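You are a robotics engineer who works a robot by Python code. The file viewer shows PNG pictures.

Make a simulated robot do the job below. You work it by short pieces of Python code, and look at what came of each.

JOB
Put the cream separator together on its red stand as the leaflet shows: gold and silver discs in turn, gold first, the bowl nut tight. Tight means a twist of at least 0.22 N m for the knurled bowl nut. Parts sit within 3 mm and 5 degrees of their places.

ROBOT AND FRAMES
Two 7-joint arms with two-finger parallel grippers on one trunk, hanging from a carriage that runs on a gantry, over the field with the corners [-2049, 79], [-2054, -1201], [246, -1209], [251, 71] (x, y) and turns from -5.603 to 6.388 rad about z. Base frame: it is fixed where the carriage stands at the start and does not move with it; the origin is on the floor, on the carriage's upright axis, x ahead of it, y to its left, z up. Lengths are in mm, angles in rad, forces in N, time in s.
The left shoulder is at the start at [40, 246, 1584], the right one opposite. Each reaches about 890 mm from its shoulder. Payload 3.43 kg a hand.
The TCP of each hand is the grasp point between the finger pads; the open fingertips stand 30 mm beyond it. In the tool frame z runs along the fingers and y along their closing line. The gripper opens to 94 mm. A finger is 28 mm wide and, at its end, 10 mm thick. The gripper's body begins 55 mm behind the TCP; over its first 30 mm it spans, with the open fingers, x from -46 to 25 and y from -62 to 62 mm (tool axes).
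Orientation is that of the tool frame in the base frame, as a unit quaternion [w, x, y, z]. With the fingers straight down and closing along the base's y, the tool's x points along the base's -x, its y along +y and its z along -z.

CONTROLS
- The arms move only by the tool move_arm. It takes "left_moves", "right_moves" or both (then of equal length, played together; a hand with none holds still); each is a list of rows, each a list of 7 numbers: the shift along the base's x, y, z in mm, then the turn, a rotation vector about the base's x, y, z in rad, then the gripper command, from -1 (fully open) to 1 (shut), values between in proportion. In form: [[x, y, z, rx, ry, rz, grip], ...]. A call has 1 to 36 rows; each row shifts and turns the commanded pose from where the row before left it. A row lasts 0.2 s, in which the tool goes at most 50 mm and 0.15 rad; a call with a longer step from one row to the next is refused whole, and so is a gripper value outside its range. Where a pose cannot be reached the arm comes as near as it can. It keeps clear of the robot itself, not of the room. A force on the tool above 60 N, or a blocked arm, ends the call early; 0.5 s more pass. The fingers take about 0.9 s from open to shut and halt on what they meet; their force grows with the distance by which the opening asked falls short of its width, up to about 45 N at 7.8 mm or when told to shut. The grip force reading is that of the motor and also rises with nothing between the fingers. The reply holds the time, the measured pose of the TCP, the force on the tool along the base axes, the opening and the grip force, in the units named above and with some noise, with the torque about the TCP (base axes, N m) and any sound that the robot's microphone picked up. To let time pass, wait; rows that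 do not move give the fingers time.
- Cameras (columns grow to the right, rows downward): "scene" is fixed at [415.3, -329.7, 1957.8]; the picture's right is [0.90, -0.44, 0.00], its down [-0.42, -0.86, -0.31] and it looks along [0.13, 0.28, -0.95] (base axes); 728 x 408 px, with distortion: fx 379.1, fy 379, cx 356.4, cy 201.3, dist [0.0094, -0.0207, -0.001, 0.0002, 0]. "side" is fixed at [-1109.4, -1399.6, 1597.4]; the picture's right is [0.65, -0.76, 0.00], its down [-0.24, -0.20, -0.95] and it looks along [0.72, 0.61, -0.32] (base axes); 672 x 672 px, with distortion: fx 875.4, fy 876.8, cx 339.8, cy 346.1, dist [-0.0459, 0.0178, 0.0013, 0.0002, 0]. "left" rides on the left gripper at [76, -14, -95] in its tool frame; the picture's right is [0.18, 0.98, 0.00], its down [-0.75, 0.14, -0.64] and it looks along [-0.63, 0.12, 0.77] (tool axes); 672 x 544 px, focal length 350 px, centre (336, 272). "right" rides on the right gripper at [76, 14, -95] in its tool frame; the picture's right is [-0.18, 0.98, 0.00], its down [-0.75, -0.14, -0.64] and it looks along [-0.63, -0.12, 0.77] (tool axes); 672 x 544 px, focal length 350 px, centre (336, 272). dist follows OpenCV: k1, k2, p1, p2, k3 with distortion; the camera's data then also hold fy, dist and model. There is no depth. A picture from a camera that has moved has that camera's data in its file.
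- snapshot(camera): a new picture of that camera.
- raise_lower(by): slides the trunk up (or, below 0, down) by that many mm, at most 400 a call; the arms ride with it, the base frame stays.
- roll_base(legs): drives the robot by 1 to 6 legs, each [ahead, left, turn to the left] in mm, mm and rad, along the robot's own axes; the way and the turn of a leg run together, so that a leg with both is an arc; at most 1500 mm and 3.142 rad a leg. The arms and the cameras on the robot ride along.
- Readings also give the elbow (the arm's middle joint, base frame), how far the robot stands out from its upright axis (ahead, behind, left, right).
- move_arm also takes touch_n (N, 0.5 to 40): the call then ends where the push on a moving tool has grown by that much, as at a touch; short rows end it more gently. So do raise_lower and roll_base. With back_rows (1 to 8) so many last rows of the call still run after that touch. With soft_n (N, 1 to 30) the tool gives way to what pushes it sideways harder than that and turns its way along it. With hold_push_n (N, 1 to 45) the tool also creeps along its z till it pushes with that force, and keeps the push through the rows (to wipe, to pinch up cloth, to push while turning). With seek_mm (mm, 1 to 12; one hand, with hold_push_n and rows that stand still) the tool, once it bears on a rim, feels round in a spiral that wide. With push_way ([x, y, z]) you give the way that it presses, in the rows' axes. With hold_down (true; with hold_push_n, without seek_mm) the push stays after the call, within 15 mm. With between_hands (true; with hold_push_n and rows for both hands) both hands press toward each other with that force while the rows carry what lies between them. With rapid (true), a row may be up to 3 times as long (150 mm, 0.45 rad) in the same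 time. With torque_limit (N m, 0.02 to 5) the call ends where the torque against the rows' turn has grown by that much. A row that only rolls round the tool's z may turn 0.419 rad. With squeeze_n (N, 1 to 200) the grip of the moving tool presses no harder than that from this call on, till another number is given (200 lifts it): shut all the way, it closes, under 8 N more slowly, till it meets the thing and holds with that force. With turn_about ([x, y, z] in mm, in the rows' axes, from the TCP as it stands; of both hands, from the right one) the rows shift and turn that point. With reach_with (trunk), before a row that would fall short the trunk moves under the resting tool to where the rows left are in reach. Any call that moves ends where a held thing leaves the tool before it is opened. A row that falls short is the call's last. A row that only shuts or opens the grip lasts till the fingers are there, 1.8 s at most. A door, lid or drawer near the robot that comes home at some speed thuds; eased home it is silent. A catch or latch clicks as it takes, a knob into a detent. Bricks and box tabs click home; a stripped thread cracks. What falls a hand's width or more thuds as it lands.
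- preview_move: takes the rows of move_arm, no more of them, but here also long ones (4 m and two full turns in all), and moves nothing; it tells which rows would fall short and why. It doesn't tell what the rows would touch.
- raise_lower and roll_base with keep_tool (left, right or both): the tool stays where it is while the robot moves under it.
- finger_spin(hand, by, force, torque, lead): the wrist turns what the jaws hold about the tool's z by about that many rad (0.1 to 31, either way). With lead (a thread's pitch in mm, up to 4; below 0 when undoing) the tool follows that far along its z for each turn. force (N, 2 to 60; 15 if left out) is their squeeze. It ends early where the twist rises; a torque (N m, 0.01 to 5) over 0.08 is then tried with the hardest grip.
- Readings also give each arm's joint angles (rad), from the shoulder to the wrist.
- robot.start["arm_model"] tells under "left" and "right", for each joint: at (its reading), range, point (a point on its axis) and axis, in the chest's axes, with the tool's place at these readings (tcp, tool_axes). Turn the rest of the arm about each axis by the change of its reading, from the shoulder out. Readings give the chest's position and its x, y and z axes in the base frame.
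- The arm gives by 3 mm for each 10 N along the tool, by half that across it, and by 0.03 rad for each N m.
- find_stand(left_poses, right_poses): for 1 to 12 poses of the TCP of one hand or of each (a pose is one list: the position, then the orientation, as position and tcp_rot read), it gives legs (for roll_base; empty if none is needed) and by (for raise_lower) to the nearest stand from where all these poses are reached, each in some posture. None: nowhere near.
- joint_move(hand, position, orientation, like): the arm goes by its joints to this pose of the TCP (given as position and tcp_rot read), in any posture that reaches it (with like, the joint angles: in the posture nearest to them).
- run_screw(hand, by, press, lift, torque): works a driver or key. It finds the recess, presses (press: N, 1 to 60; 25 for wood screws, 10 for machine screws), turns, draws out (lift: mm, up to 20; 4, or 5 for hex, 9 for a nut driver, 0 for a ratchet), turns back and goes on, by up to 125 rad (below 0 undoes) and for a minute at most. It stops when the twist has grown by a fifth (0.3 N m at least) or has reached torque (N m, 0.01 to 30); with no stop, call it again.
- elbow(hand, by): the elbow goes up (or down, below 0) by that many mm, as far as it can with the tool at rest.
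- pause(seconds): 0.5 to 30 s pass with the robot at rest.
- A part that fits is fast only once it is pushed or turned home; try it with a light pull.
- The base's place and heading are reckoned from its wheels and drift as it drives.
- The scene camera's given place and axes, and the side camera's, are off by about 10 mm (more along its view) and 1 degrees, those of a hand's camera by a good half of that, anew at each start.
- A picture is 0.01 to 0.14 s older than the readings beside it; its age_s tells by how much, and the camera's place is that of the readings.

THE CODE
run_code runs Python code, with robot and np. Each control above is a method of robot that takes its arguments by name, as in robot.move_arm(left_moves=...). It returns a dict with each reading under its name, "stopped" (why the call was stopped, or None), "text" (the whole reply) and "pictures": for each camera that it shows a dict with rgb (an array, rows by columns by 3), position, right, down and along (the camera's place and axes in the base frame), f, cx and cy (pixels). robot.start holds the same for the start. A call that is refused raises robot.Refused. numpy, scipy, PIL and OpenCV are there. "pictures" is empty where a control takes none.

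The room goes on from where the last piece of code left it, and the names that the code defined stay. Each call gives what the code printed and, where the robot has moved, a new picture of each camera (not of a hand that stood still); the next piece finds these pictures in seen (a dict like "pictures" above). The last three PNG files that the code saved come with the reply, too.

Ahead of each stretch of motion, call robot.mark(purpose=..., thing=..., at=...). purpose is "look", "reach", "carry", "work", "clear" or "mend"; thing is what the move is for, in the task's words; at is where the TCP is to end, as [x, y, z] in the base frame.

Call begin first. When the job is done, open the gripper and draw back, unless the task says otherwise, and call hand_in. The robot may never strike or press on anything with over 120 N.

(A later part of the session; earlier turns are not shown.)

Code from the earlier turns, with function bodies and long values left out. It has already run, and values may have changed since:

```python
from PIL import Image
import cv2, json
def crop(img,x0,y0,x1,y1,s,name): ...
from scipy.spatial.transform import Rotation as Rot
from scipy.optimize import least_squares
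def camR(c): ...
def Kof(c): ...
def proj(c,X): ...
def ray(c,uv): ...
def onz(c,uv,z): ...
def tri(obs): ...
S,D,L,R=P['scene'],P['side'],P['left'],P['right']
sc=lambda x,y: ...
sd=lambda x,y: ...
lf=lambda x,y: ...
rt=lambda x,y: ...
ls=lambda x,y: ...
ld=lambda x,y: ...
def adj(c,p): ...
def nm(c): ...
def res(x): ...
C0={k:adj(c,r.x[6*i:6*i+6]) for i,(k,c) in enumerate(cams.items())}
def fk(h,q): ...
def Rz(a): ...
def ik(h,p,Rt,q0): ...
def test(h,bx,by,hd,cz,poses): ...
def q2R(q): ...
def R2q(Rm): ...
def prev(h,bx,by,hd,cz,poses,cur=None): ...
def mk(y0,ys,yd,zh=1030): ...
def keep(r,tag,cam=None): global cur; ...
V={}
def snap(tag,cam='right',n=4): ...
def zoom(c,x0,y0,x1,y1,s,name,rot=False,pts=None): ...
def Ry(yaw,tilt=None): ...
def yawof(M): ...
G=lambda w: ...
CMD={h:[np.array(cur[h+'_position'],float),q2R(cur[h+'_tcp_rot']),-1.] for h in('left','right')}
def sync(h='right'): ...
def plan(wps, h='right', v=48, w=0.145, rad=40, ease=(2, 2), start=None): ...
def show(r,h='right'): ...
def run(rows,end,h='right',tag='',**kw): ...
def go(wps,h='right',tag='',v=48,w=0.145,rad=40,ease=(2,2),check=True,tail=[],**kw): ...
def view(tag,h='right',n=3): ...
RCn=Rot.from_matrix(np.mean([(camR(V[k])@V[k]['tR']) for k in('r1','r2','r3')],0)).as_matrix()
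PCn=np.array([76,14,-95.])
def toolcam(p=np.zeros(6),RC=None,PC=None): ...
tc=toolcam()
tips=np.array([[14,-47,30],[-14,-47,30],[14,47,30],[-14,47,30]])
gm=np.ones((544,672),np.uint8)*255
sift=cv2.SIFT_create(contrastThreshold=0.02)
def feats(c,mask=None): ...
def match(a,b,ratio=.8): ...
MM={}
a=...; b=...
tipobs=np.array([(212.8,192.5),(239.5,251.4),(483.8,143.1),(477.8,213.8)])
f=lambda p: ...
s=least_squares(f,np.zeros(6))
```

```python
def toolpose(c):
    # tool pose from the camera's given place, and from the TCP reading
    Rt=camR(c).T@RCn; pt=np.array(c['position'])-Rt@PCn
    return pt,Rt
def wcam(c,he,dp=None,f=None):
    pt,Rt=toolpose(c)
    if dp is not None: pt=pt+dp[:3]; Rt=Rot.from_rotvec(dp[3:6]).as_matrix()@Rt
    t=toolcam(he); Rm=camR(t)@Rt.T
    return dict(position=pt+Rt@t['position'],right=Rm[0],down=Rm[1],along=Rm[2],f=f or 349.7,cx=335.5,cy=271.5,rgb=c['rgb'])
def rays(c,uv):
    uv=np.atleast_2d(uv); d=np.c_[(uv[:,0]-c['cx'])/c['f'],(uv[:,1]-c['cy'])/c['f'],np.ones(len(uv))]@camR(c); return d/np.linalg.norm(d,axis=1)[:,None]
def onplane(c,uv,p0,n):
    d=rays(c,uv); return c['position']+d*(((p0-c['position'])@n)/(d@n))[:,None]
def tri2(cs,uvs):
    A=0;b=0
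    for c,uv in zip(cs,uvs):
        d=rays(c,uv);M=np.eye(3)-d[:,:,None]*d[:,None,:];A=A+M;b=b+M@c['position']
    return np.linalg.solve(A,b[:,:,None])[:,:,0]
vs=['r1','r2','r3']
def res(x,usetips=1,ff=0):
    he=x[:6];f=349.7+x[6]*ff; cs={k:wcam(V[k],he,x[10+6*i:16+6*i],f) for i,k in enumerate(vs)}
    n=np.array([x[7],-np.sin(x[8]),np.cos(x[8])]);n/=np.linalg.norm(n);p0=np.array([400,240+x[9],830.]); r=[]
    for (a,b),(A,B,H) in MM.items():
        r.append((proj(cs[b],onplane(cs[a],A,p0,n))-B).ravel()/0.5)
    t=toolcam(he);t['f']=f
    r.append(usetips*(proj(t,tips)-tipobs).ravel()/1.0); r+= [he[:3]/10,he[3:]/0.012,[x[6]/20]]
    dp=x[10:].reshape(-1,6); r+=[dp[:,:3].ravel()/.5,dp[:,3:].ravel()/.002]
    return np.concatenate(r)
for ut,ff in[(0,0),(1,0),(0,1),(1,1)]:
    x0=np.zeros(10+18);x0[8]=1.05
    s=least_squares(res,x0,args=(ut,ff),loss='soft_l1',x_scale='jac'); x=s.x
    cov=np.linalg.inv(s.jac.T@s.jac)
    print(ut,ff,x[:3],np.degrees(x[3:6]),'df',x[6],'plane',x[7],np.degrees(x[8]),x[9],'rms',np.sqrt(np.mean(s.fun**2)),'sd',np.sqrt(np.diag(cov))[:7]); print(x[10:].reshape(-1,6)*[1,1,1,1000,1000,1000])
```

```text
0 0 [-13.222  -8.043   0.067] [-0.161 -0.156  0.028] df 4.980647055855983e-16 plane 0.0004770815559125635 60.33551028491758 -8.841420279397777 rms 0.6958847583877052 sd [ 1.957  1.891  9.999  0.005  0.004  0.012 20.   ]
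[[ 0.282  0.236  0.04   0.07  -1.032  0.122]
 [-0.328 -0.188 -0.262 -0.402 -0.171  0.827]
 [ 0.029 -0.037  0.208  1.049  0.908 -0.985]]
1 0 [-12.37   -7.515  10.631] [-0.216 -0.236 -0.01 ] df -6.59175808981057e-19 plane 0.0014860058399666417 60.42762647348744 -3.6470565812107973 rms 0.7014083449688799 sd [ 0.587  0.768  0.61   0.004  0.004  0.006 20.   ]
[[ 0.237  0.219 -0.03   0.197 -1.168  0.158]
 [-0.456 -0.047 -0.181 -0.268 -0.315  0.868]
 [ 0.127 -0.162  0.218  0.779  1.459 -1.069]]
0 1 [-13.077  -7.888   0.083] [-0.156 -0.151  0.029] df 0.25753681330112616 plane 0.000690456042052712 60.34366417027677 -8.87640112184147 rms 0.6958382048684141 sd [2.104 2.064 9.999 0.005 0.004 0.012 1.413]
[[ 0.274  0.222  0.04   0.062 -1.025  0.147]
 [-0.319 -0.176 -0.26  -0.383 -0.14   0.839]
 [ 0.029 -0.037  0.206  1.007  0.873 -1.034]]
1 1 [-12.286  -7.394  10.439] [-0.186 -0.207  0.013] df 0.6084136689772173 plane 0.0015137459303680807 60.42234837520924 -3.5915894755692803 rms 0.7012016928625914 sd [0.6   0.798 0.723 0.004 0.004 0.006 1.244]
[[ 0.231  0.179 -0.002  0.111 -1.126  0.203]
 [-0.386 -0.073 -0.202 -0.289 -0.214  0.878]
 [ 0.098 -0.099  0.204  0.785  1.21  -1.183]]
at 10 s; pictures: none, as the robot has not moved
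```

```python
s=least_squares(res,x0,args=(1,0),loss='soft_l1',x_scale='jac'); HE={'right':s.x[:6].copy()}; xs=s.x
DP={k:xs[10+6*i:16+6*i] for i,k in enumerate(vs)}
def W(k): return wcam(V[k],HE['right'],DP.get(k))
from scipy.ndimage import map_coordinates,gaussian_filter1d
def circ(p,th):
    # p: x,y,z,r[,tx,ty]
    Q=np.c_[np.cos(th),np.sin(th),0*th]*p[3]
    if len(p)>4: Q=Rot.from_rotvec([p[4],p[5],0]).apply(Q)
    return Q+np.array(p[:3])
def edges(c,p,th,hw=4,mask=None,thr=8,sign=0,ch=None):
    u=proj(c,circ(p,th)); t=proj(c,circ(p,th+1e-3))-u; t/=np.linalg.norm(t,axis=1)[:,None]; n=np.c_[t[:,1],-t[:,0]]
    n*=np.sign(np.sum(n*(u-proj(c,p[:3])),1))[:,None]
    ss=np.arange(-hw-1,hw+1.01,.25); Q=u[:,None]+ss[None,:,None]*n[:,None]; img=c['rgb'].astype(float)
    if ch is not None: img=(img@np.array(ch,float))[...,None]
    pr=np.stack([sum(map_coordinates(img[...,k],[Q[...,1]+d*t[:,1:2],Q[...,0]+d*t[:,0:1]],order=1,mode='nearest') for d in(-1,0,1))/3 for k in range(img.shape[2])],-1)
    g=gaussian_filter1d(pr,2,axis=1,order=1)*4
    gm_=np.linalg.norm(g,axis=2) if sign==0 else sign*g.sum(2)
    gm_=gm_[:,4:-4]; s2=ss[4:-4]; i=gm_.argmax(1); out=[];ths=[]
    for j,k in enumerate(i):
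        if k==0 or k==len(s2)-1 or gm_[j,k]<thr: continue
        a,b,d=gm_[j,k-1:k+2]; o=s2[k]+.25*.5*(a-d)/(a-2*b+d-1e-9); q=u[j]+o*n[j]
        if not(2<q[0]<c['rgb'].shape[1]-3 and 2<q[1]<c['rgb'].shape[0]-3): continue
        if mask is not None and not mask[int(q[1]),int(q[0])]: continue
        out.append(q)
    return np.array(out).reshape(-1,2)
def cres(c,p,E):
    if len(E)==0: return np.zeros(0)
    n=np.array([0,0,1.]) if len(p)==4 else Rot.from_rotvec([p[4],p[5],0]).apply([0,0,1.])
    X=onplane(c,E,np.array(p[:3]),n); d=X-p[:3]; dn=d/np.linalg.norm(d,axis=1)[:,None]; Y=p[:3]+dn*p[3]
    u=proj(c,Y); t=proj(c,Y+0.01*np.cross(n,dn))-u; t/=np.linalg.norm(t,axis=1)[:,None]
    return (E-u)[:,0]*t[:,1]-(E-u)[:,1]*t[:,0]
def fitc(cs,p,free=(0,1,2,3),ths=None,hws=(5,3,2),masks=None,**kw):
    p=np.array(p,float); free=list(free)
    ths=ths or [np.linspace(0,2*np.pi,120,endpoint=False)]*len(cs); masks=masks or [gm]*len(cs)
    for hw in hws:
        Es=[edges(c,p,th,hw,m,**kw) for c,th,m in zip(cs,ths,masks)]
        def f(x):
            q=p.copy();q[free]=x; return np.concatenate([cres(c,q,E) for c,E in zip(cs,Es)])
        s=least_squares(f,p[free],loss='cauchy',f_scale=.4); p[free]=s.x
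    print('circle',p,'n',[len(E) for E in Es],'med',np.median(np.abs(s.fun)).round(2)); return p,Es
def ptsfit(c,E,p,free):
    p=np.array(p,float);free=list(free);E=np.array(E,float)
    def f(x):
        q=p.copy();q[free]=x; return cres(c,q,E)
    p[free]=least_squares(f,p[free]).x; return p
TH=np.linspace(0,2*np.pi,90,endpoint=False)
def ov(c,circs,box=None,s=6,name=None,extra=None):
    Q=np.vstack([proj(c,circ(np.array(p,float),TH)) for p in circs]+([proj(c,extra)] if extra is not None else []))
    if box is None: box=[int(max(0,Q[:,0].min()-12)),int(max(0,Q[:,1].min()-12)),int(min(672,Q[:,0].max()+12)),int(min(544,Q[:,1].max()+12))]
    return zoom(c,*box,s,name,pts=Q)
z3=lambda x,y:(235+(x+.5)/9-.5,28+(y+.5)/9-.5)
p=ptsfit(W('r3'),[z3(570,88),z3(105,590),z3(1100,660),z3(630,1168),z3(240,235),z3(930,1060)],[469,105,768,34],(0,1,3)); print(p)
pb,_=fitc([W('r3'),W('r2'),W('r1')],p,sign=-1)
zr=lambda x,y:(40+(x+.5)/7-.5,110+(y+.5)/7-.5)
ov(W('r3'),[pb],name='a.png',s=8)
print('bolt2',tri([(W('r3'),zr(522,535))]+[(C0['L'],lf(620,442))]))
# rectified leaflet
n=np.array([xs[7],-np.sin(xs[8]),np.cos(xs[8])]);n/=np.linalg.norm(n);p0=np.array([400,240+xs[9],830.])
ex=np.cross([0,0,1.],n);ex/=np.linalg.norm(ex);ey=np.cross(n,ex);print(ex,ey)
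def rect(c,u0,u1,v0,v1,s):
    uu,vv=np.meshgrid(np.arange(u0,u1,1/s),np.arange(v1,v0,-1/s)); X=p0+uu[...,None]*ex+vv[...,None]*ey
    q=proj(c,X.reshape(-1,3)).reshape(uu.shape+(2,)).astype(np.float32); return cv2.remap(c['rgb'],q[...,0],q[...,1],cv2.INTER_CUBIC)
Image.fromarray(np.hstack([rect(W(k),10,110,-95,15,8) for k in('r2','r3')])).save('b.png')
print('leaflet corner',onplane(W('r3'),(347.5,207),p0,n))
```

```text
[466.968 101.638 768.     38.996]
circle [468.897 102.724 760.038  40.115] n [120, 46, 44] med 0.11
bolt2 (array([636.579,  45.113, 758.537]), array([-0.791,  0.106,  1.143, -0.786]))
[ 1.     0.002 -0.   ] [-0.001  0.494  0.87 ]
leaflet corner [[500.116 193.261 753.758]]
at 10 s; pictures: a.png, b.png
```

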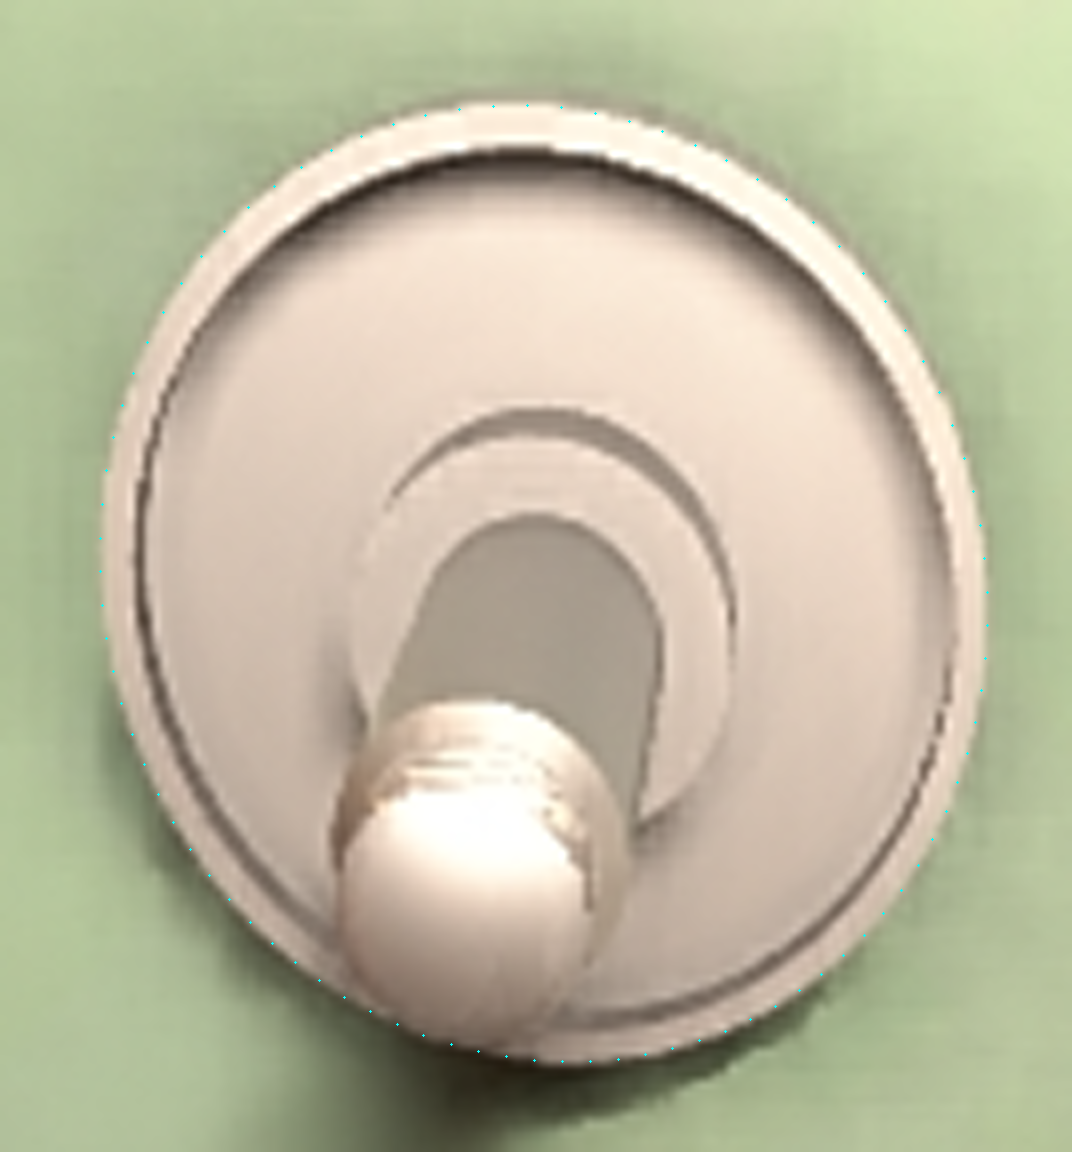

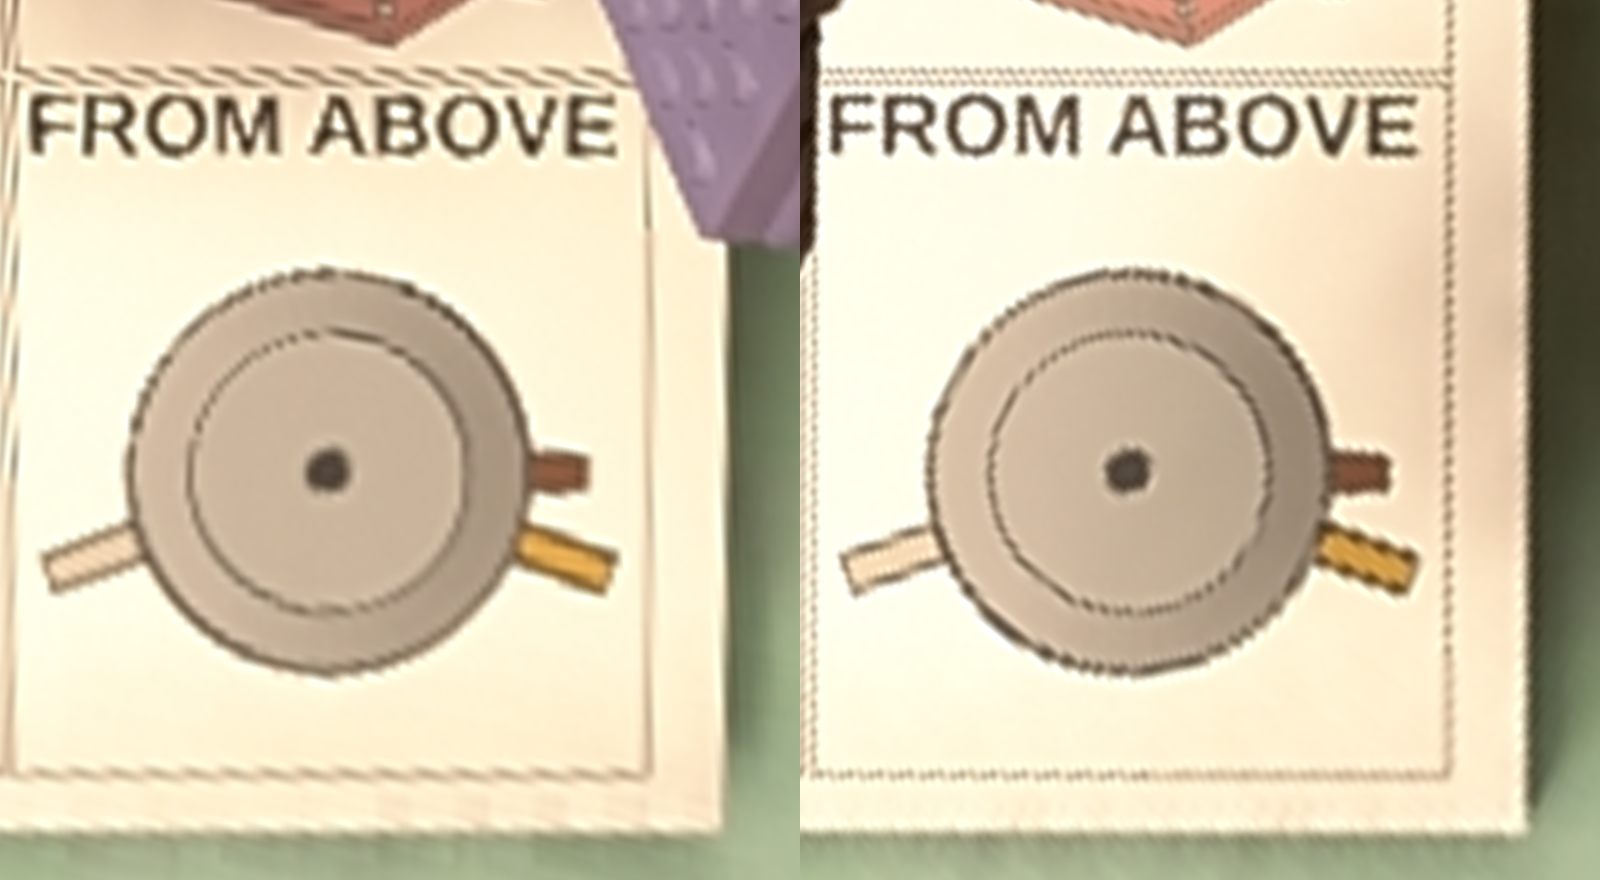

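```python
c=W('r3'); b0=pb[:2]
for n_,E,z,r_ in [('rim in',[z3(560,140),z3(143,560),z3(1060,600),z3(300,240)],760,37),
 ('floor/rim',[z3(155,620),z3(690,1110),z3(290,980),z3(950,940)],755,37),
 ('hub bottom',[z3(600,430),z3(490,470),z3(740,490),z3(815,640)],755,17),
 ('hub top',[z3(590,463),z3(450,515),z3(760,550),z3(812,700),z3(385,680),z3(740,885)],765,17),
 ('tube bottom',[z3(590,552),z3(500,595),z3(700,605),z3(733,700)],765,10),
 ('shoulder',[z3(520,760),z3(405,820),z3(367,910),z3(640,810),z3(697,940)],825,10),
 ('top',[z3(372,990),z3(655,1010),z3(520,1150),z3(500,865),z3(410,1100),z3(620,1105)],838,8)]:
    q=ptsfit(c,E,[*b0,z,r_],(2,3)); print(n_,q,cres(c,q,np.array(E)))
E=[zr(650,178),zr(372,400),zr(560,700),zr(790,758),zr(1052,520),zr(430,255),zr(900,270),zr(440,600),zr(980,680)]
q=ptsfit(c,E,[615,60,757,37,-0.1,-0.15],(0,1,3,4,5)); print(q)
pr,_=fitc([c],q,free=(0,1,3,4,5),ch=(1,-1,0),sign=-1)
ov(c,[pr],name='a.png',s=8)
# start pictures with corrected right camera
V['r0']=dict(R); 
Rr=W('r0'); 
E=[rt(960,87),rt(1057,180),rt(1000,335),rt(865,407),rt(783,300),rt(835,160)]
for z in (753,757,761):
    q0=ptsfit(Rr,E,[615,60,z,37,-0.1,-0.15],(0,1,3,4,5)); q0,_=fitc([Rr],q0,free=(0,1,3,4,5),ch=(1,-1,0),sign=-1)
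    q1,_=fitc([c],ptsfit(c,[zr(650,178),zr(372,400),zr(560,700),zr(790,758),zr(1052,520),zr(430,255),zr(900,270),zr(440,600),zr(980,680)],[615,60,z,37,-0.1,-0.15],(0,1,3,4,5)),free=(0,1,3,4,5),ch=(1,-1,0),sign=-1)
print('bolt2',onz(Rr,rt(850,354),761),onz(c,zr(522,535),761),tri([(Rr,rt(850,354)),(c,zr(522,535))]))
```

```text
rim in [468.897 102.724 759.944  37.153] [ 0.058  0.02   0.08  -0.142]
floor/rim [468.897 102.724 763.444  34.821] [-0.849  0.92  -1.208  1.174]
hub bottom [468.897 102.724 752.841  16.758] [-0.148  0.265  0.042 -0.179]
hub top [468.897 102.724 766.336  17.17 ] [-0.09  -0.235 -0.042  0.47   0.28  -0.334]
tube bottom [468.897 102.724 763.736  10.527] [ 0.021 -0.143  0.014  0.12 ]
shoulder [468.897 102.724 821.517  11.081] [-0.599 -0.276 -0.539  0.274  1.231]
top [468.897 102.724 834.683   8.847] [-0.973  0.874  0.157 -0.409 -0.824  1.176]
[613.076  58.318 757.     36.22   -0.128  -0.223]
circle [612.538  58.498 757.     36.427  -0.107  -0.22 ] n [80] med 0.06
circle [617.168  59.677 753.     37.012  -0.123  -0.225] n [120] med 0.21
circle [615.542  58.412 753.     36.954  -0.107  -0.22 ] n [80] med 0.06
circle [615.994  56.916 757.     36.667  -0.123  -0.225] n [120] med 0.21
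circle [612.538  58.498 757.     36.427  -0.107  -0.22 ] n [80] med 0.06
circle [614.82   54.155 761.     36.322  -0.123  -0.225] n [120] med 0.21
circle [609.535  58.584 761.     35.901  -0.107  -0.22 ] n [80] med 0.06
bolt2 [637.857  44.396 761.   ] [633.906  45.673 761.   ] (array([637.863,  45.734, 757.426]), array([-0.718, -0.984, -0.204,  0.92 ]))
at 10 s; pictures: a.png
```

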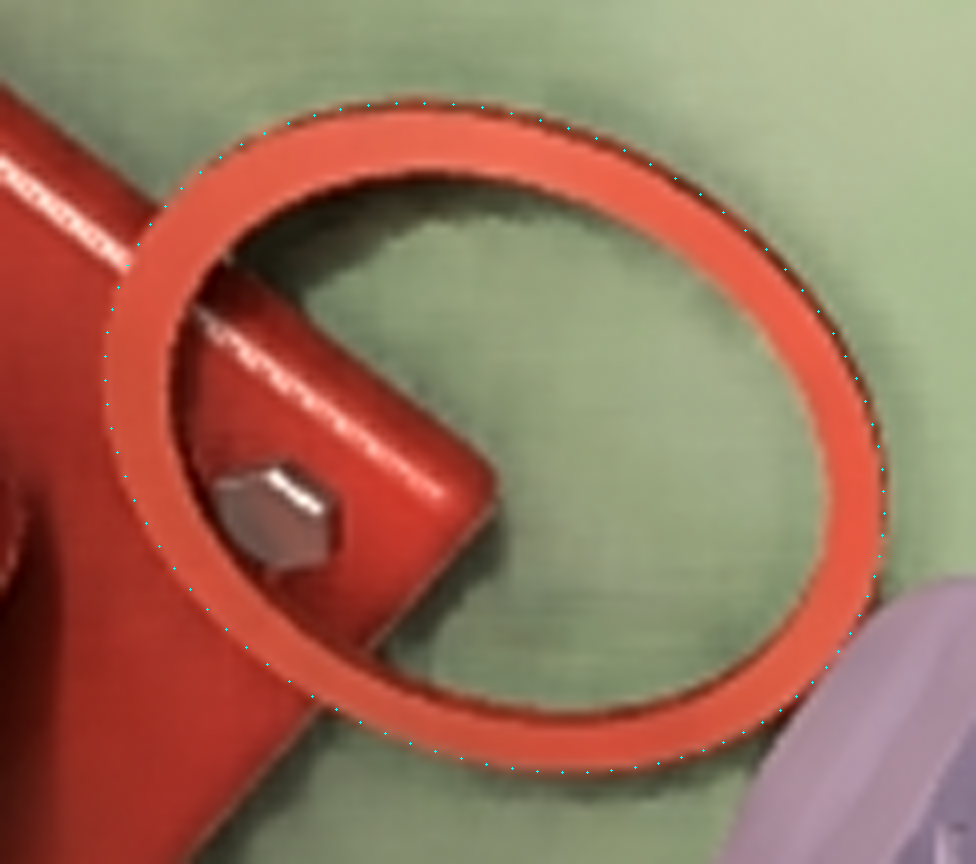

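```python
def tpose(k):
    pt,Rt=toolpose(V[k]); dp=DP.get(k)
    if dp is not None: pt=pt+dp[:3]; Rt=Rot.from_rotvec(dp[3:6]).as_matrix()@Rt
    return pt,Rt
def cmp(k):
    pt,Rt=tpose(k); c=V[k]
    print(k,'cam-pose',pt,'cmd-cam',c['cmd'][0]-pt,'read-cam',c['tp']-pt,'rot cmd-cam',Rot.from_matrix(c['cmd'][1]@Rt.T).as_rotvec()*1000,'rot read-cam',Rot.from_matrix(c['tR']@Rt.T).as_rotvec()*1000)
cmp('r2');cmp('r3')
robot.mark(purpose='reach',thing='bowl base',at=[469,103,815])
go([((469.5,102.7,890),Ry(63),G(50)),((469.5,102.7,815),None,G(50))],rad=25); view('r4'); cmp('r4')
```

```text
r2 cam-pose [386.549 179.799 985.215] cmd-cam [ 0.651 -0.999 -0.815] read-cam [ 0.651 -0.999 -0.815] rot cmd-cam [-0.814  1.353  0.63 ] rot read-cam [-0.814  1.353  0.63 ]
r3 cam-pose [442.479 116.222 949.309] cmd-cam [ 2.521 -1.222  0.691] read-cam [ 0.621 -1.122  1.691] rot cmd-cam [0.26  1.556 1.78 ] rot read-cam [-2.205 -2.173 -0.927]
t 11.3 stop None | p [469.9, 101.4, 814.7] yaw 62.5 z [0.005, -0.004, -1.0] F [0.0, -0.7, -0.7] T [-0.02, -0.01, -0.01] w 49.7 gf 0.0 chest z 1471.6
   >> right joints allow a turn about the tool's z of: [5.236, -5.934]
r4 cam-pose [470.115 100.056 814.193] cmd-cam [-0.615  2.644  0.807] read-cam [-0.215  1.344  0.507] rot cmd-cam [2.251 4.864 6.142] rot read-cam [-1.813  0.028 -2.293]
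at 11 s; pictures: scene, right, side
```

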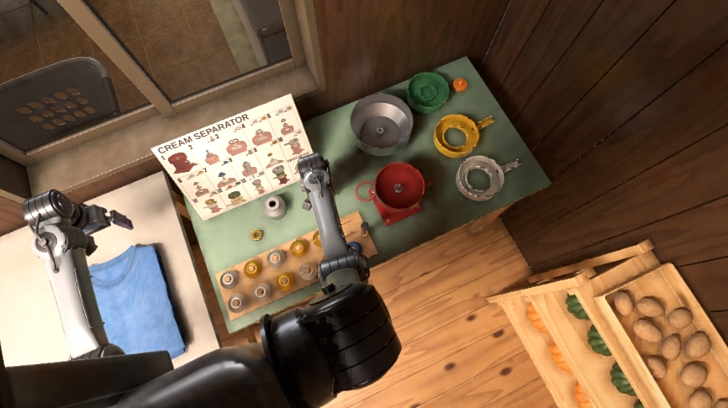

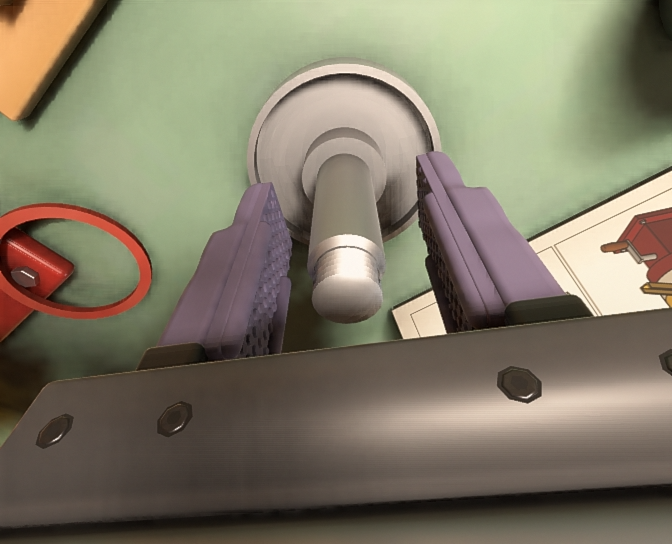

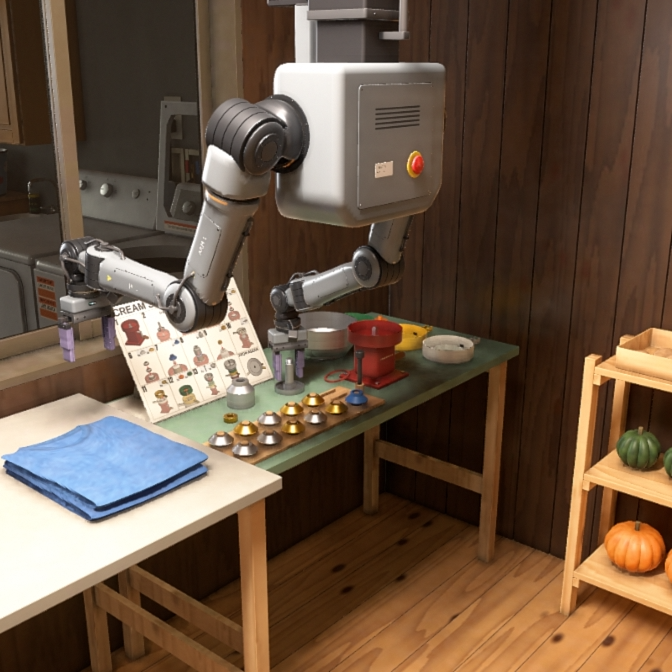

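```python
def gmask(w):
    # mask of the gripper for an opening w
    m=np.ones((544,672),np.uint8)*255; t=toolcam(HE['right'])
    for sg in(-1,1):
        for (z0,z1,th_) in[(31,5,11),(8,-25,19),(-25,-45,22)]:
            Q=np.array([[x,sg*(w/2+y),z] for x in(-15.5,15.5) for y in(-2,th_) for z in(z0,z1)])
            cv2.fillConvexPoly(m,cv2.convexHull(proj(t,Q).astype(np.int32)),0)
    cv2.fillPoly(m,[np.array([(0,440),(45,378),(672,302),(672,544),(0,544)])],0); return m
c=W('r4'); m4=gmask(49.7)
front=np.radians(np.linspace(63+180-100,63+180+100,90))
back=np.radians(np.linspace(63-70,63+70,60))
pin,E=fitc([c],[*pb[:3],37.1],free=(0,1,2),ths=[front],masks=[m4],sign=1,hws=(6,3,2))
pin,E=fitc([c,W('r3')],pin,free=(0,1,2,3),ths=[front,TH],masks=[m4,gm],sign=1,hws=(2,2))
pt,Rt=tpose('r4'); print('in tool',Rt.T@(pin[:3]-pt))
ov(c,[pin,[*pin[:2],765,17],[*pin[:2],821.5,11],[*pin[:2],746,40],[*pin[:2],760,40],[*pin[:2],835,8.5]],name='a.png',s=4.5)
im=c['rgb'].copy(); im[m4==0]//=2
t=toolcam(HE['right']); tp2=np.array([[14,-24.85,30],[-14,-24.85,30],[14,24.85,30],[-14,24.85,30]])
zoom(im,200,120,500,340,4,'b.png',pts=proj(t,tp2))
pr2,_=fitc([c,W('r3')],[616,58,753,36.8,-0.11,-0.22],free=range(6),ch=(1,-1,0),sign=-1,masks=[m4,gm],hws=(7,4,2))
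ov(c,[pr2],name='c.png',s=7)
```

```text
circle [470.823  99.799 754.413  37.1  ] n [62] med 0.46
circle [472.11  101.738 748.994  38.412] n [61, 26] med 0.47
in tool [-2.397 -0.65  65.204]
circle [614.831  58.408 753.979  36.835  -0.109  -0.221] n [24, 79] med 0.09
at 11 s; pictures: a.png, b.png, c.png
```

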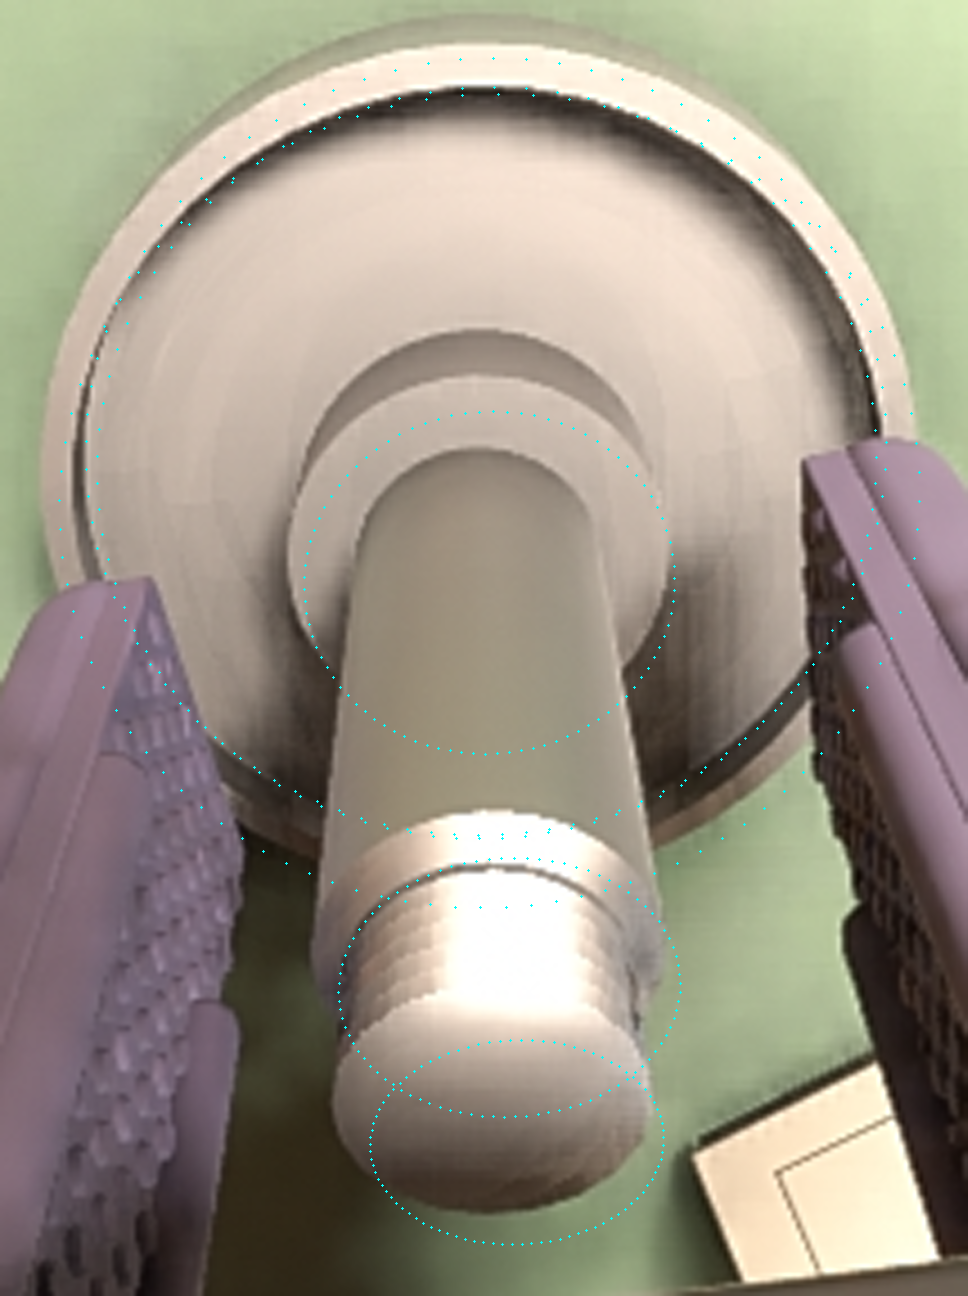

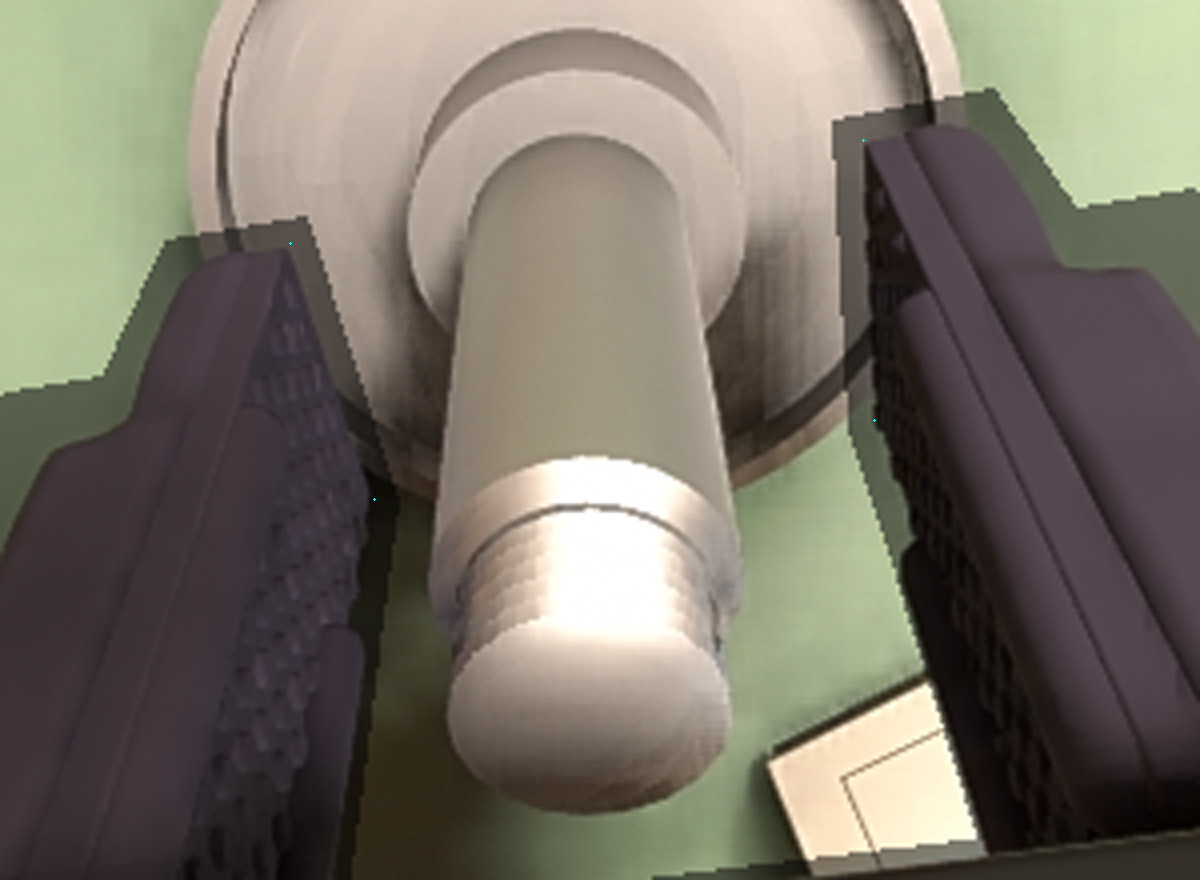

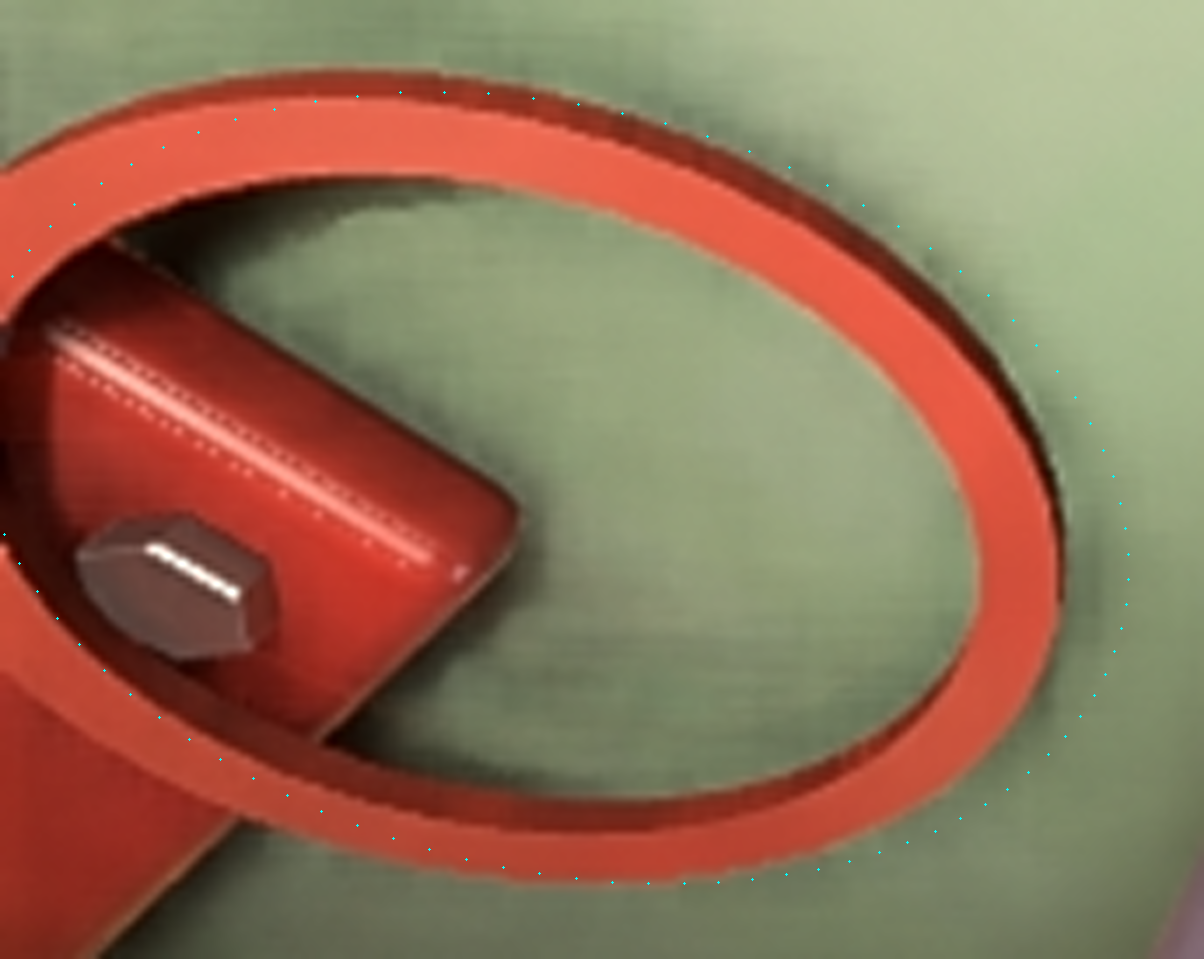

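```python
def toolpose(c):
    Rt=camR(c).T@RCs[c.get('hand','right')]; pt=np.array(c['position'])-Rt@PCs[c.get('hand','right')]
    if 'tp' in c:
        pt=(pt+c['tp'])/2; Rt=Rot.from_matrix([Rt,c['tR']]).mean().as_matrix()
    return pt,Rt
RCs={'right':RCn,'left':np.diag([1,-1,-1])@RCn@np.diag([1,-1,1])}; PCs={'right':PCn,'left':PCn*[1,-1,1]}
RCs['left']=np.array([RCn[0]*[-1,1,-1],RCn[1]*[1,-1,1],RCn[2]*[1,-1,1]])
_tp={}
def tcam(h,he=None): return toolcam(HE[h] if he is None else he,RCs[h],PCs[h])
def wcam(c,he,dp=None,f=None):
    if 'pose' not in c: c['pose']=toolpose(c)
    pt,Rt=c['pose']
    if dp is not None: pt=pt+dp[:3]; Rt=Rot.from_rotvec(dp[3:6]).as_matrix()@Rt
    t=tcam(c.get('hand','right'),he); Rm=camR(t)@Rt.T
    return dict(position=pt+Rt@t['position'],right=Rm[0],down=Rm[1],along=Rm[2],f=349.7,cx=335.5,cy=271.5,rgb=c['rgb'])
def W(k): return wcam(V[k],HE[V[k].get('hand','right')],DP.get(k))
# generic model: PAR holds named scalars, features refer to them
PAR={}; FIX=set(); PRI={}; FE={}; OB=[]; TIP=[]
def val(spec,P_): return np.array([P_[s] if isinstance(s,str) else (sum(P_[a] if isinstance(a,str) else a for a in s) if isinstance(s,tuple) else s) for s in spec],float)
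def feat(n): return val(FE[n],PAR)
def addob(k,n,E,sig=.5):
    global OB
    OB=[o for o in OB if not(o[0]==k and o[1]==n)]
    E=np.array(E,float).reshape(-1,2)
    if len(E): OB.append((k,n,E,sig*max(1,np.sqrt(len(E)/12.))))
def solve(views=None,he=True,hand='right',leaf=True,only=None,sp=.6,sr=.002,verbose=True):
    ob=[o for o in OB if (views is None or o[0] in views) and V[o[0]].get('hand','right')==hand]
    vv=sorted({o[0] for o in ob}|(set(['r1','r2','r3']) if leaf else set()))
    names=sorted({a for o in ob for s in FE[o[1]] for a in (s if isinstance(s,tuple) else (s,)) if isinstance(a,str)}-FIX|(set(['lf0','lf1','lf2']) if leaf else set()))
    if only is not None: names=[n for n in names if n in only]
    def un(x):
        P_=dict(PAR);P_.update(zip(names,x[:len(names)])); h=x[len(names):len(names)+6] if he else HE[hand]; return P_,h,x[len(names)+6*he:].reshape(-1,6)
    def f(x,det=False):
        P_,h,dp=un(x); cs={k:wcam(V[k],h,d) for k,d in zip(vv,dp)}; r=[]
        for k,n,E,sg in ob:
            p=val(FE[n],P_); e=(proj(cs[k],p)-E).ravel() if len(p)==3 else cres(cs[k],p,E); r.append(e/sg)
            if det: print('   ',k,n,len(E),'mean %.2f rms %.2f'%(e.mean(),np.sqrt(np.mean(e**2))))
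        if leaf:
            n=np.array([P_['lf0'],-np.sin(P_['lf1']),np.cos(P_['lf1'])]);n/=np.linalg.norm(n);p0=np.array([400,240+P_['lf2'],830.])
            for (a,b),(A,B,H) in MM.items(): r.append((proj(cs[b],onplane(cs[a],A,p0,n))-B).ravel()/0.8)
        if he:
            for hh,T_,U in TIP:
                if hh==hand: r.append((proj(tcam(hand,h),T_)-U).ravel()/1.5)
            r+=[h[:3]/12,h[3:]/0.012]
        r+=[dp[:,:3].ravel()/sp,dp[:,3:].ravel()/sr,[(P_[n]-PRI[n][0])/PRI[n][1] for n in names if n in PRI]]
        return np.concatenate(r)
    x0=np.r_[[PAR[n] for n in names],HE[hand] if he else [],np.ravel([DP.get(k,np.zeros(6)) for k in vv])]
    s=least_squares(f,x0,loss='soft_l1',x_scale='jac'); P_,h,dp=un(s.x); PAR.update(P_); HE[hand]=np.array(h); DP.update(zip(vv,dp))
    sd=np.sqrt(np.diag(np.linalg.pinv(s.jac.T@s.jac)))
    if verbose>1: f(s.x,True)
    if verbose:
        print(' '.join('%s=%.3f(%.2f)'%(n,PAR[n],d) if abs(PAR[n])<2 else '%s=%.1f(%.1f)'%(n,PAR[n],d) for n,d in zip(names,sd)))
        if he: print('HE',h[:3],np.degrees(h[3:]),sd[len(names):len(names)+3])
        for k in vv: print('  dp',k,(DP[k]*[1,1,1,1e3,1e3,1e3]).round(1))
def snapedges(k,n,th=None,hw=2,mask=None,sig=.5,**kw):
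    E=edges(W(k),feat(n),np.linspace(0,2*np.pi,120,endpoint=False) if th is None else th,hw,gmask(V[k].get('w',94)) if mask is None else mask,**kw); addob(k,n,E,sig); return len(E)
arc=lambda a,b,n=60:np.radians(np.linspace(a,b,n))
def unz(x0,y0,s): return lambda *P_:[(x0+(x+.5)/s-.5,y0+(y+.5)/s-.5) for x,y in P_]
TIP=[('right',tips,tipobs),('right',tp2[[0,2]],np.array(unz(200,120,4)((287,248),(866,146))))]
PAR.update(lf0=xs[7],lf1=xs[8],lf2=xs[9],bx=469,by=102.7,bz=760,bro=40.1,bri=37.1,hz0=753,hz1=765,hr=17,tr=11,shz=821,gx=616,gy=58,gz=755,gro=36.5,gri=31,gtx=-.11,gty=-.22,b2x=636,b2y=45,b2z=759,lcx=500,lcy=193,lcz=753)
FE.update(brimo=('bx','by','bz','bro'),brimi=('bx','by','bz','bri'),hub0=('bx','by','hz0','hr'),hub1=('bx','by','hz1','hr'),tube0=('bx','by','hz1','tr'),shoulder=('bx','by','shz','tr'),
 ringo=('gx','gy','gz','gro','gtx','gty'),ringi=('gx','gy','gz','gri','gtx','gty'),bolt2=('b2x','b2y','b2z'),lc=('lcx','lcy','lcz'))
DP.clear()
for k in('r3','r2','r1'): addob(k,'brimo',edges(W(k),pb,np.linspace(0,2*np.pi,120,endpoint=False),3,gm,sign=-1))
u=unz(235,28,9)
addob('r3','brimi',u((560,140),(143,560),(1060,600),(300,240))); addob('r3','hub0',u((600,430),(490,470),(740,490),(815,640))); addob('r3','hub1',u((590,463),(450,515),(760,550),(812,700),(385,680),(740,885)))
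addob('r3','tube0',u((590,552),(500,595),(700,605),(733,700))); addob('r3','shoulder',u((520,760),(405,820),(367,910),(640,810),(697,940)))
Q=np.vstack([proj(c,circ(np.array(p,float),TH)) for p in [pin,[*pin[:2],765,17],[*pin[:2],821.5,11],[*pin[:2],746,40],[*pin[:2],760,40],[*pin[:2],835,8.5]]]); bx0=(int(Q[:,0].min()-12),int(Q[:,1].min()-12)); print(bx0)
Q=proj(c,circ(pr2,TH)); bx1=(int(max(0,Q[:,0].min()-12)),int(Q[:,1].min()-12)); print(bx1)
u=unz(*bx0,4.5)
addob('r4','brimo',u((480,42),(41,470),(60,570),(912,420),(170,160),(800,170),(740,800))); addob('r4','brimi',u((485,87),(73,470),(880,420),(200,190),(770,200),(720,785)))
addob('r4','hub0',u((480,329),(380,360),(590,365)));addob('r4','hub1',u((480,375),(288,545),(668,545),(350,420),(610,425),(320,640)));addob('r4','tube0',u((480,447),(400,472),(560,475)))
addob('r4','shoulder',u((495,810),(380,845),(610,850),(314,960),(662,950)))
addob('r4','lc',u((692,1153))); addob('r3','lc',[(347,207)]); addob('r2','lc',unz(215,90,7)((-5,205)) ); OB.pop()
u=unz(*bx1,7)
addob('r4','ringo',u((370,97),(0,197),(700,160),(950,350),(1058,590),(930,795),(620,884),(240,820),(0,668)));addob('r4','ringi',u((380,175),(100,240),(650,228),(900,395),(979,580),(870,765),(590,832),(300,775),(50,615)))
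addob('r4','bolt2',u((165,602)))
u=unz(40,110,7)
addob('r3','ringo',u((650,178),(372,400),(560,700),(790,758),(1052,520),(430,255),(900,270),(440,600),(980,680)));addob('r3','ringi',u((660,236),(428,410),(1003,520),(780,713),(520,610)))
addob('r3','bolt2',u((515,541)))
solve(verbose=2)
```

```text
(238, 54)
(0, 193)
    r3 brimo 120 mean -0.00 rms 0.12
    r2 brimo 48 mean -0.02 rms 0.16
    r1 brimo 44 mean 0.03 rms 0.12
    r3 brimi 4 mean 0.07 rms 0.12
    r3 hub0 4 mean 0.07 rms 0.21
    r3 hub1 6 mean -0.19 rms 0.37
    r3 tube0 4 mean 0.13 rms 0.23
    r3 shoulder 5 mean -0.05 rms 0.34
    r4 brimo 7 mean 0.06 rms 0.77
    r4 brimi 6 mean -0.07 rms 0.38
    r4 hub0 3 mean -0.00 rms 0.33
    r4 hub1 6 mean 0.21 rms 0.61
    r4 tube0 3 mean -0.05 rms 0.21
    r4 shoulder 5 mean 0.02 rms 0.30
    r4 lc 1 mean 0.02 rms 0.05
    r3 lc 1 mean -0.02 rms 0.08
    r4 ringo 9 mean 0.06 rms 0.85
    r4 ringi 9 mean -0.01 rms 0.42
    r4 bolt2 1 mean 0.02 rms 0.02
    r3 ringo 9 mean -0.07 rms 0.41
    r3 ringi 5 mean 0.22 rms 0.44
    r3 bolt2 1 mean -0.03 rms 0.03
b2x=636.6(2.2) b2y=42.3(1.5) b2z=762.0(1.9) bri=37.3(0.2) bro=40.2(0.2) bx=470.0(0.7) by=100.0(0.9) bz=759.6(1.3) gri=30.4(0.2) gro=36.2(0.3) gtx=-0.147(0.01) gty=-0.209(0.01) gx=613.1(1.6) gy=55.4(1.4) gz=759.3(1.6) hr=17.0(0.1) hz0=754.0(1.4) hz1=765.5(1.3) lcx=503.1(1.1) lcy=191.9(1.5) lcz=749.3(1.9) lf0=-0.002(0.01) lf1=1.048(0.00) lf2=-4.7(1.4) shz=821.9(1.2) tr=10.9(0.1)
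HE [-13.071  -6.788  10.463] [0.023 0.19  0.121] [0.509 0.542 0.721]
  dp r1 [ 0.   0.1  0.1 -0.9  0.3 -0.2]
  dp r2 [ 0.1 -0.3  0.2 -0.2  0.5 -0. ]
  dp r3 [ 0.5 -0.6 -0.1  0.2 -0.7  0.3]
  dp r4 [-0.7  1.1 -0.1  0.1 -0.4 -0.2]
at 11 s; pictures: none, as the robot has not moved
```

```python
def tpose(k):
    c=V[k]
    if 'pose' not in c: c['pose']=toolpose(c)
    pt,Rt=c['pose']; dp=DP.get(k)
    if dp is not None: pt=pt+dp[:3]; Rt=Rot.from_rotvec(dp[3:6]).as_matrix()@Rt
    return pt,Rt
pt,Rt=tpose('r4'); print('in tool',Rt.T@(feat('brimo')[:3]-pt)); cmp('r4')
def grip(g,h='right',**kw):
    return run([[0,0,0,0,0,0,g]],[CMD[h][0],CMD[h][1],g],h,**kw)
robot.mark(purpose='reach',thing='bowl base',at=[470,101,815])
grip(1,squeeze_n=40)
robot.mark(purpose='carry',thing='bowl base',at=[590,40,1000])
p=CMD['right'][0]
go([(p+[0,0,120],None),((590,40,1000),Ry(40))],rad=70); view('r5'); cmp('r5')
```

```text
in tool [ 1.322 -1.135 54.756]
r4 cam-pose [469.343 101.867 814.357] cmd-cam [0.157 0.833 0.643] read-cam [ 0.557 -0.467  0.343] rot cmd-cam [3.067 5.263 7.445] rot read-cam [-0.999  0.426 -0.989]
t 12.9 stop None | p [469.2, 100.1, 815.2] yaw 63.1 z [0.001, -0.002, -1.0] F [0.6, 0.4, -0.7] T [0.05, -0.01, -0.02] w 21.3 gf 39.5 chest z 1471.5
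   >> right joints allow a turn about the tool's z of: [5.236, -5.934]
t 15.0 stop None | p [590.1, 39.3, 1000.3] yaw 39.9 z [0.001, 0.003, -1.0] F [-0.6, 0.4, -1.5] T [0.02, -0.04, -0.01] w 21.3 gf 40.0 chest z 1471.5
   >> right joints allow a turn about the tool's z of: [3.491, -0.175]
r5 cam-pose [589.614  39.725 999.434] cmd-cam [0.386 0.275 0.566] read-cam [ 0.486 -0.425  0.866] rot cmd-cam [-3.267  0.715  2.202] rot read-cam [-0.703 -0.48   0.073]
at 15 s; pictures: scene, right, side
```

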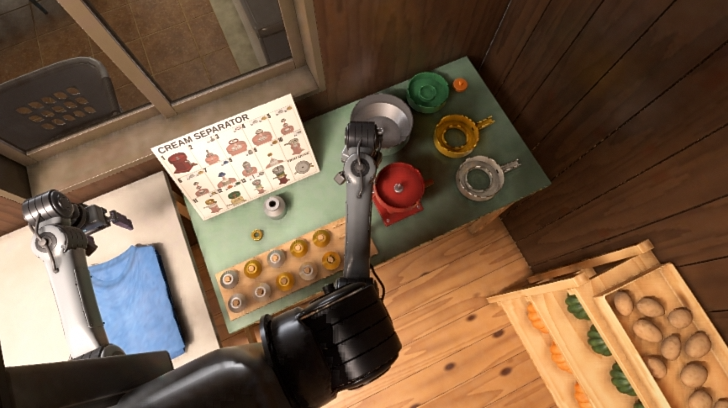

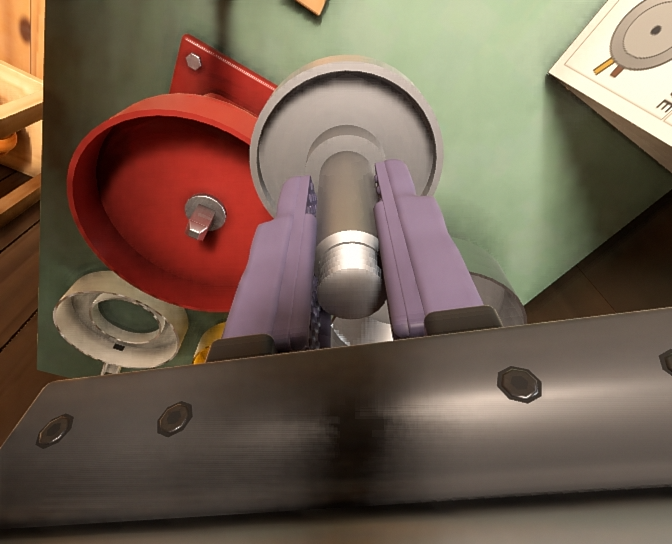

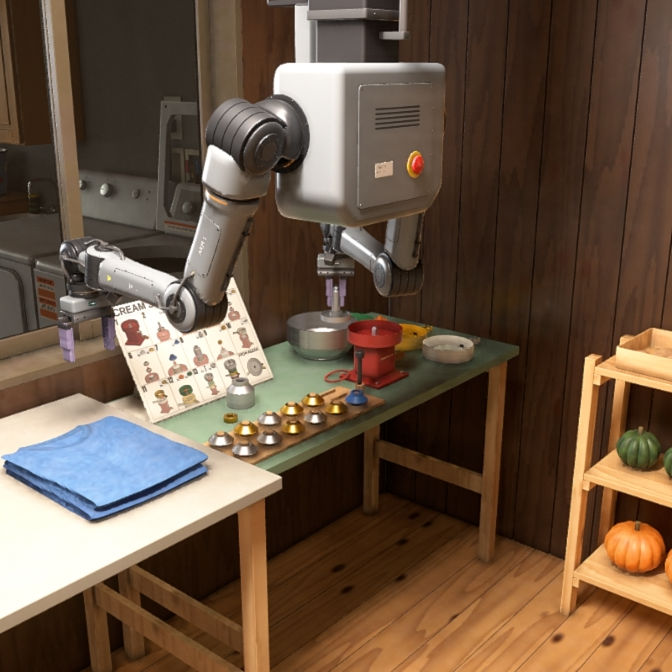

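```python
zoom(V['r5'],55,20,300,325,4,'a.png'); zoom(V['r5'],175,185,240,250,14,'b.png'); zoom(V['r5'],240,45,455,330,4,'c.png')
```

```text
at 15 s; pictures: a.png, b.png, c.png
```

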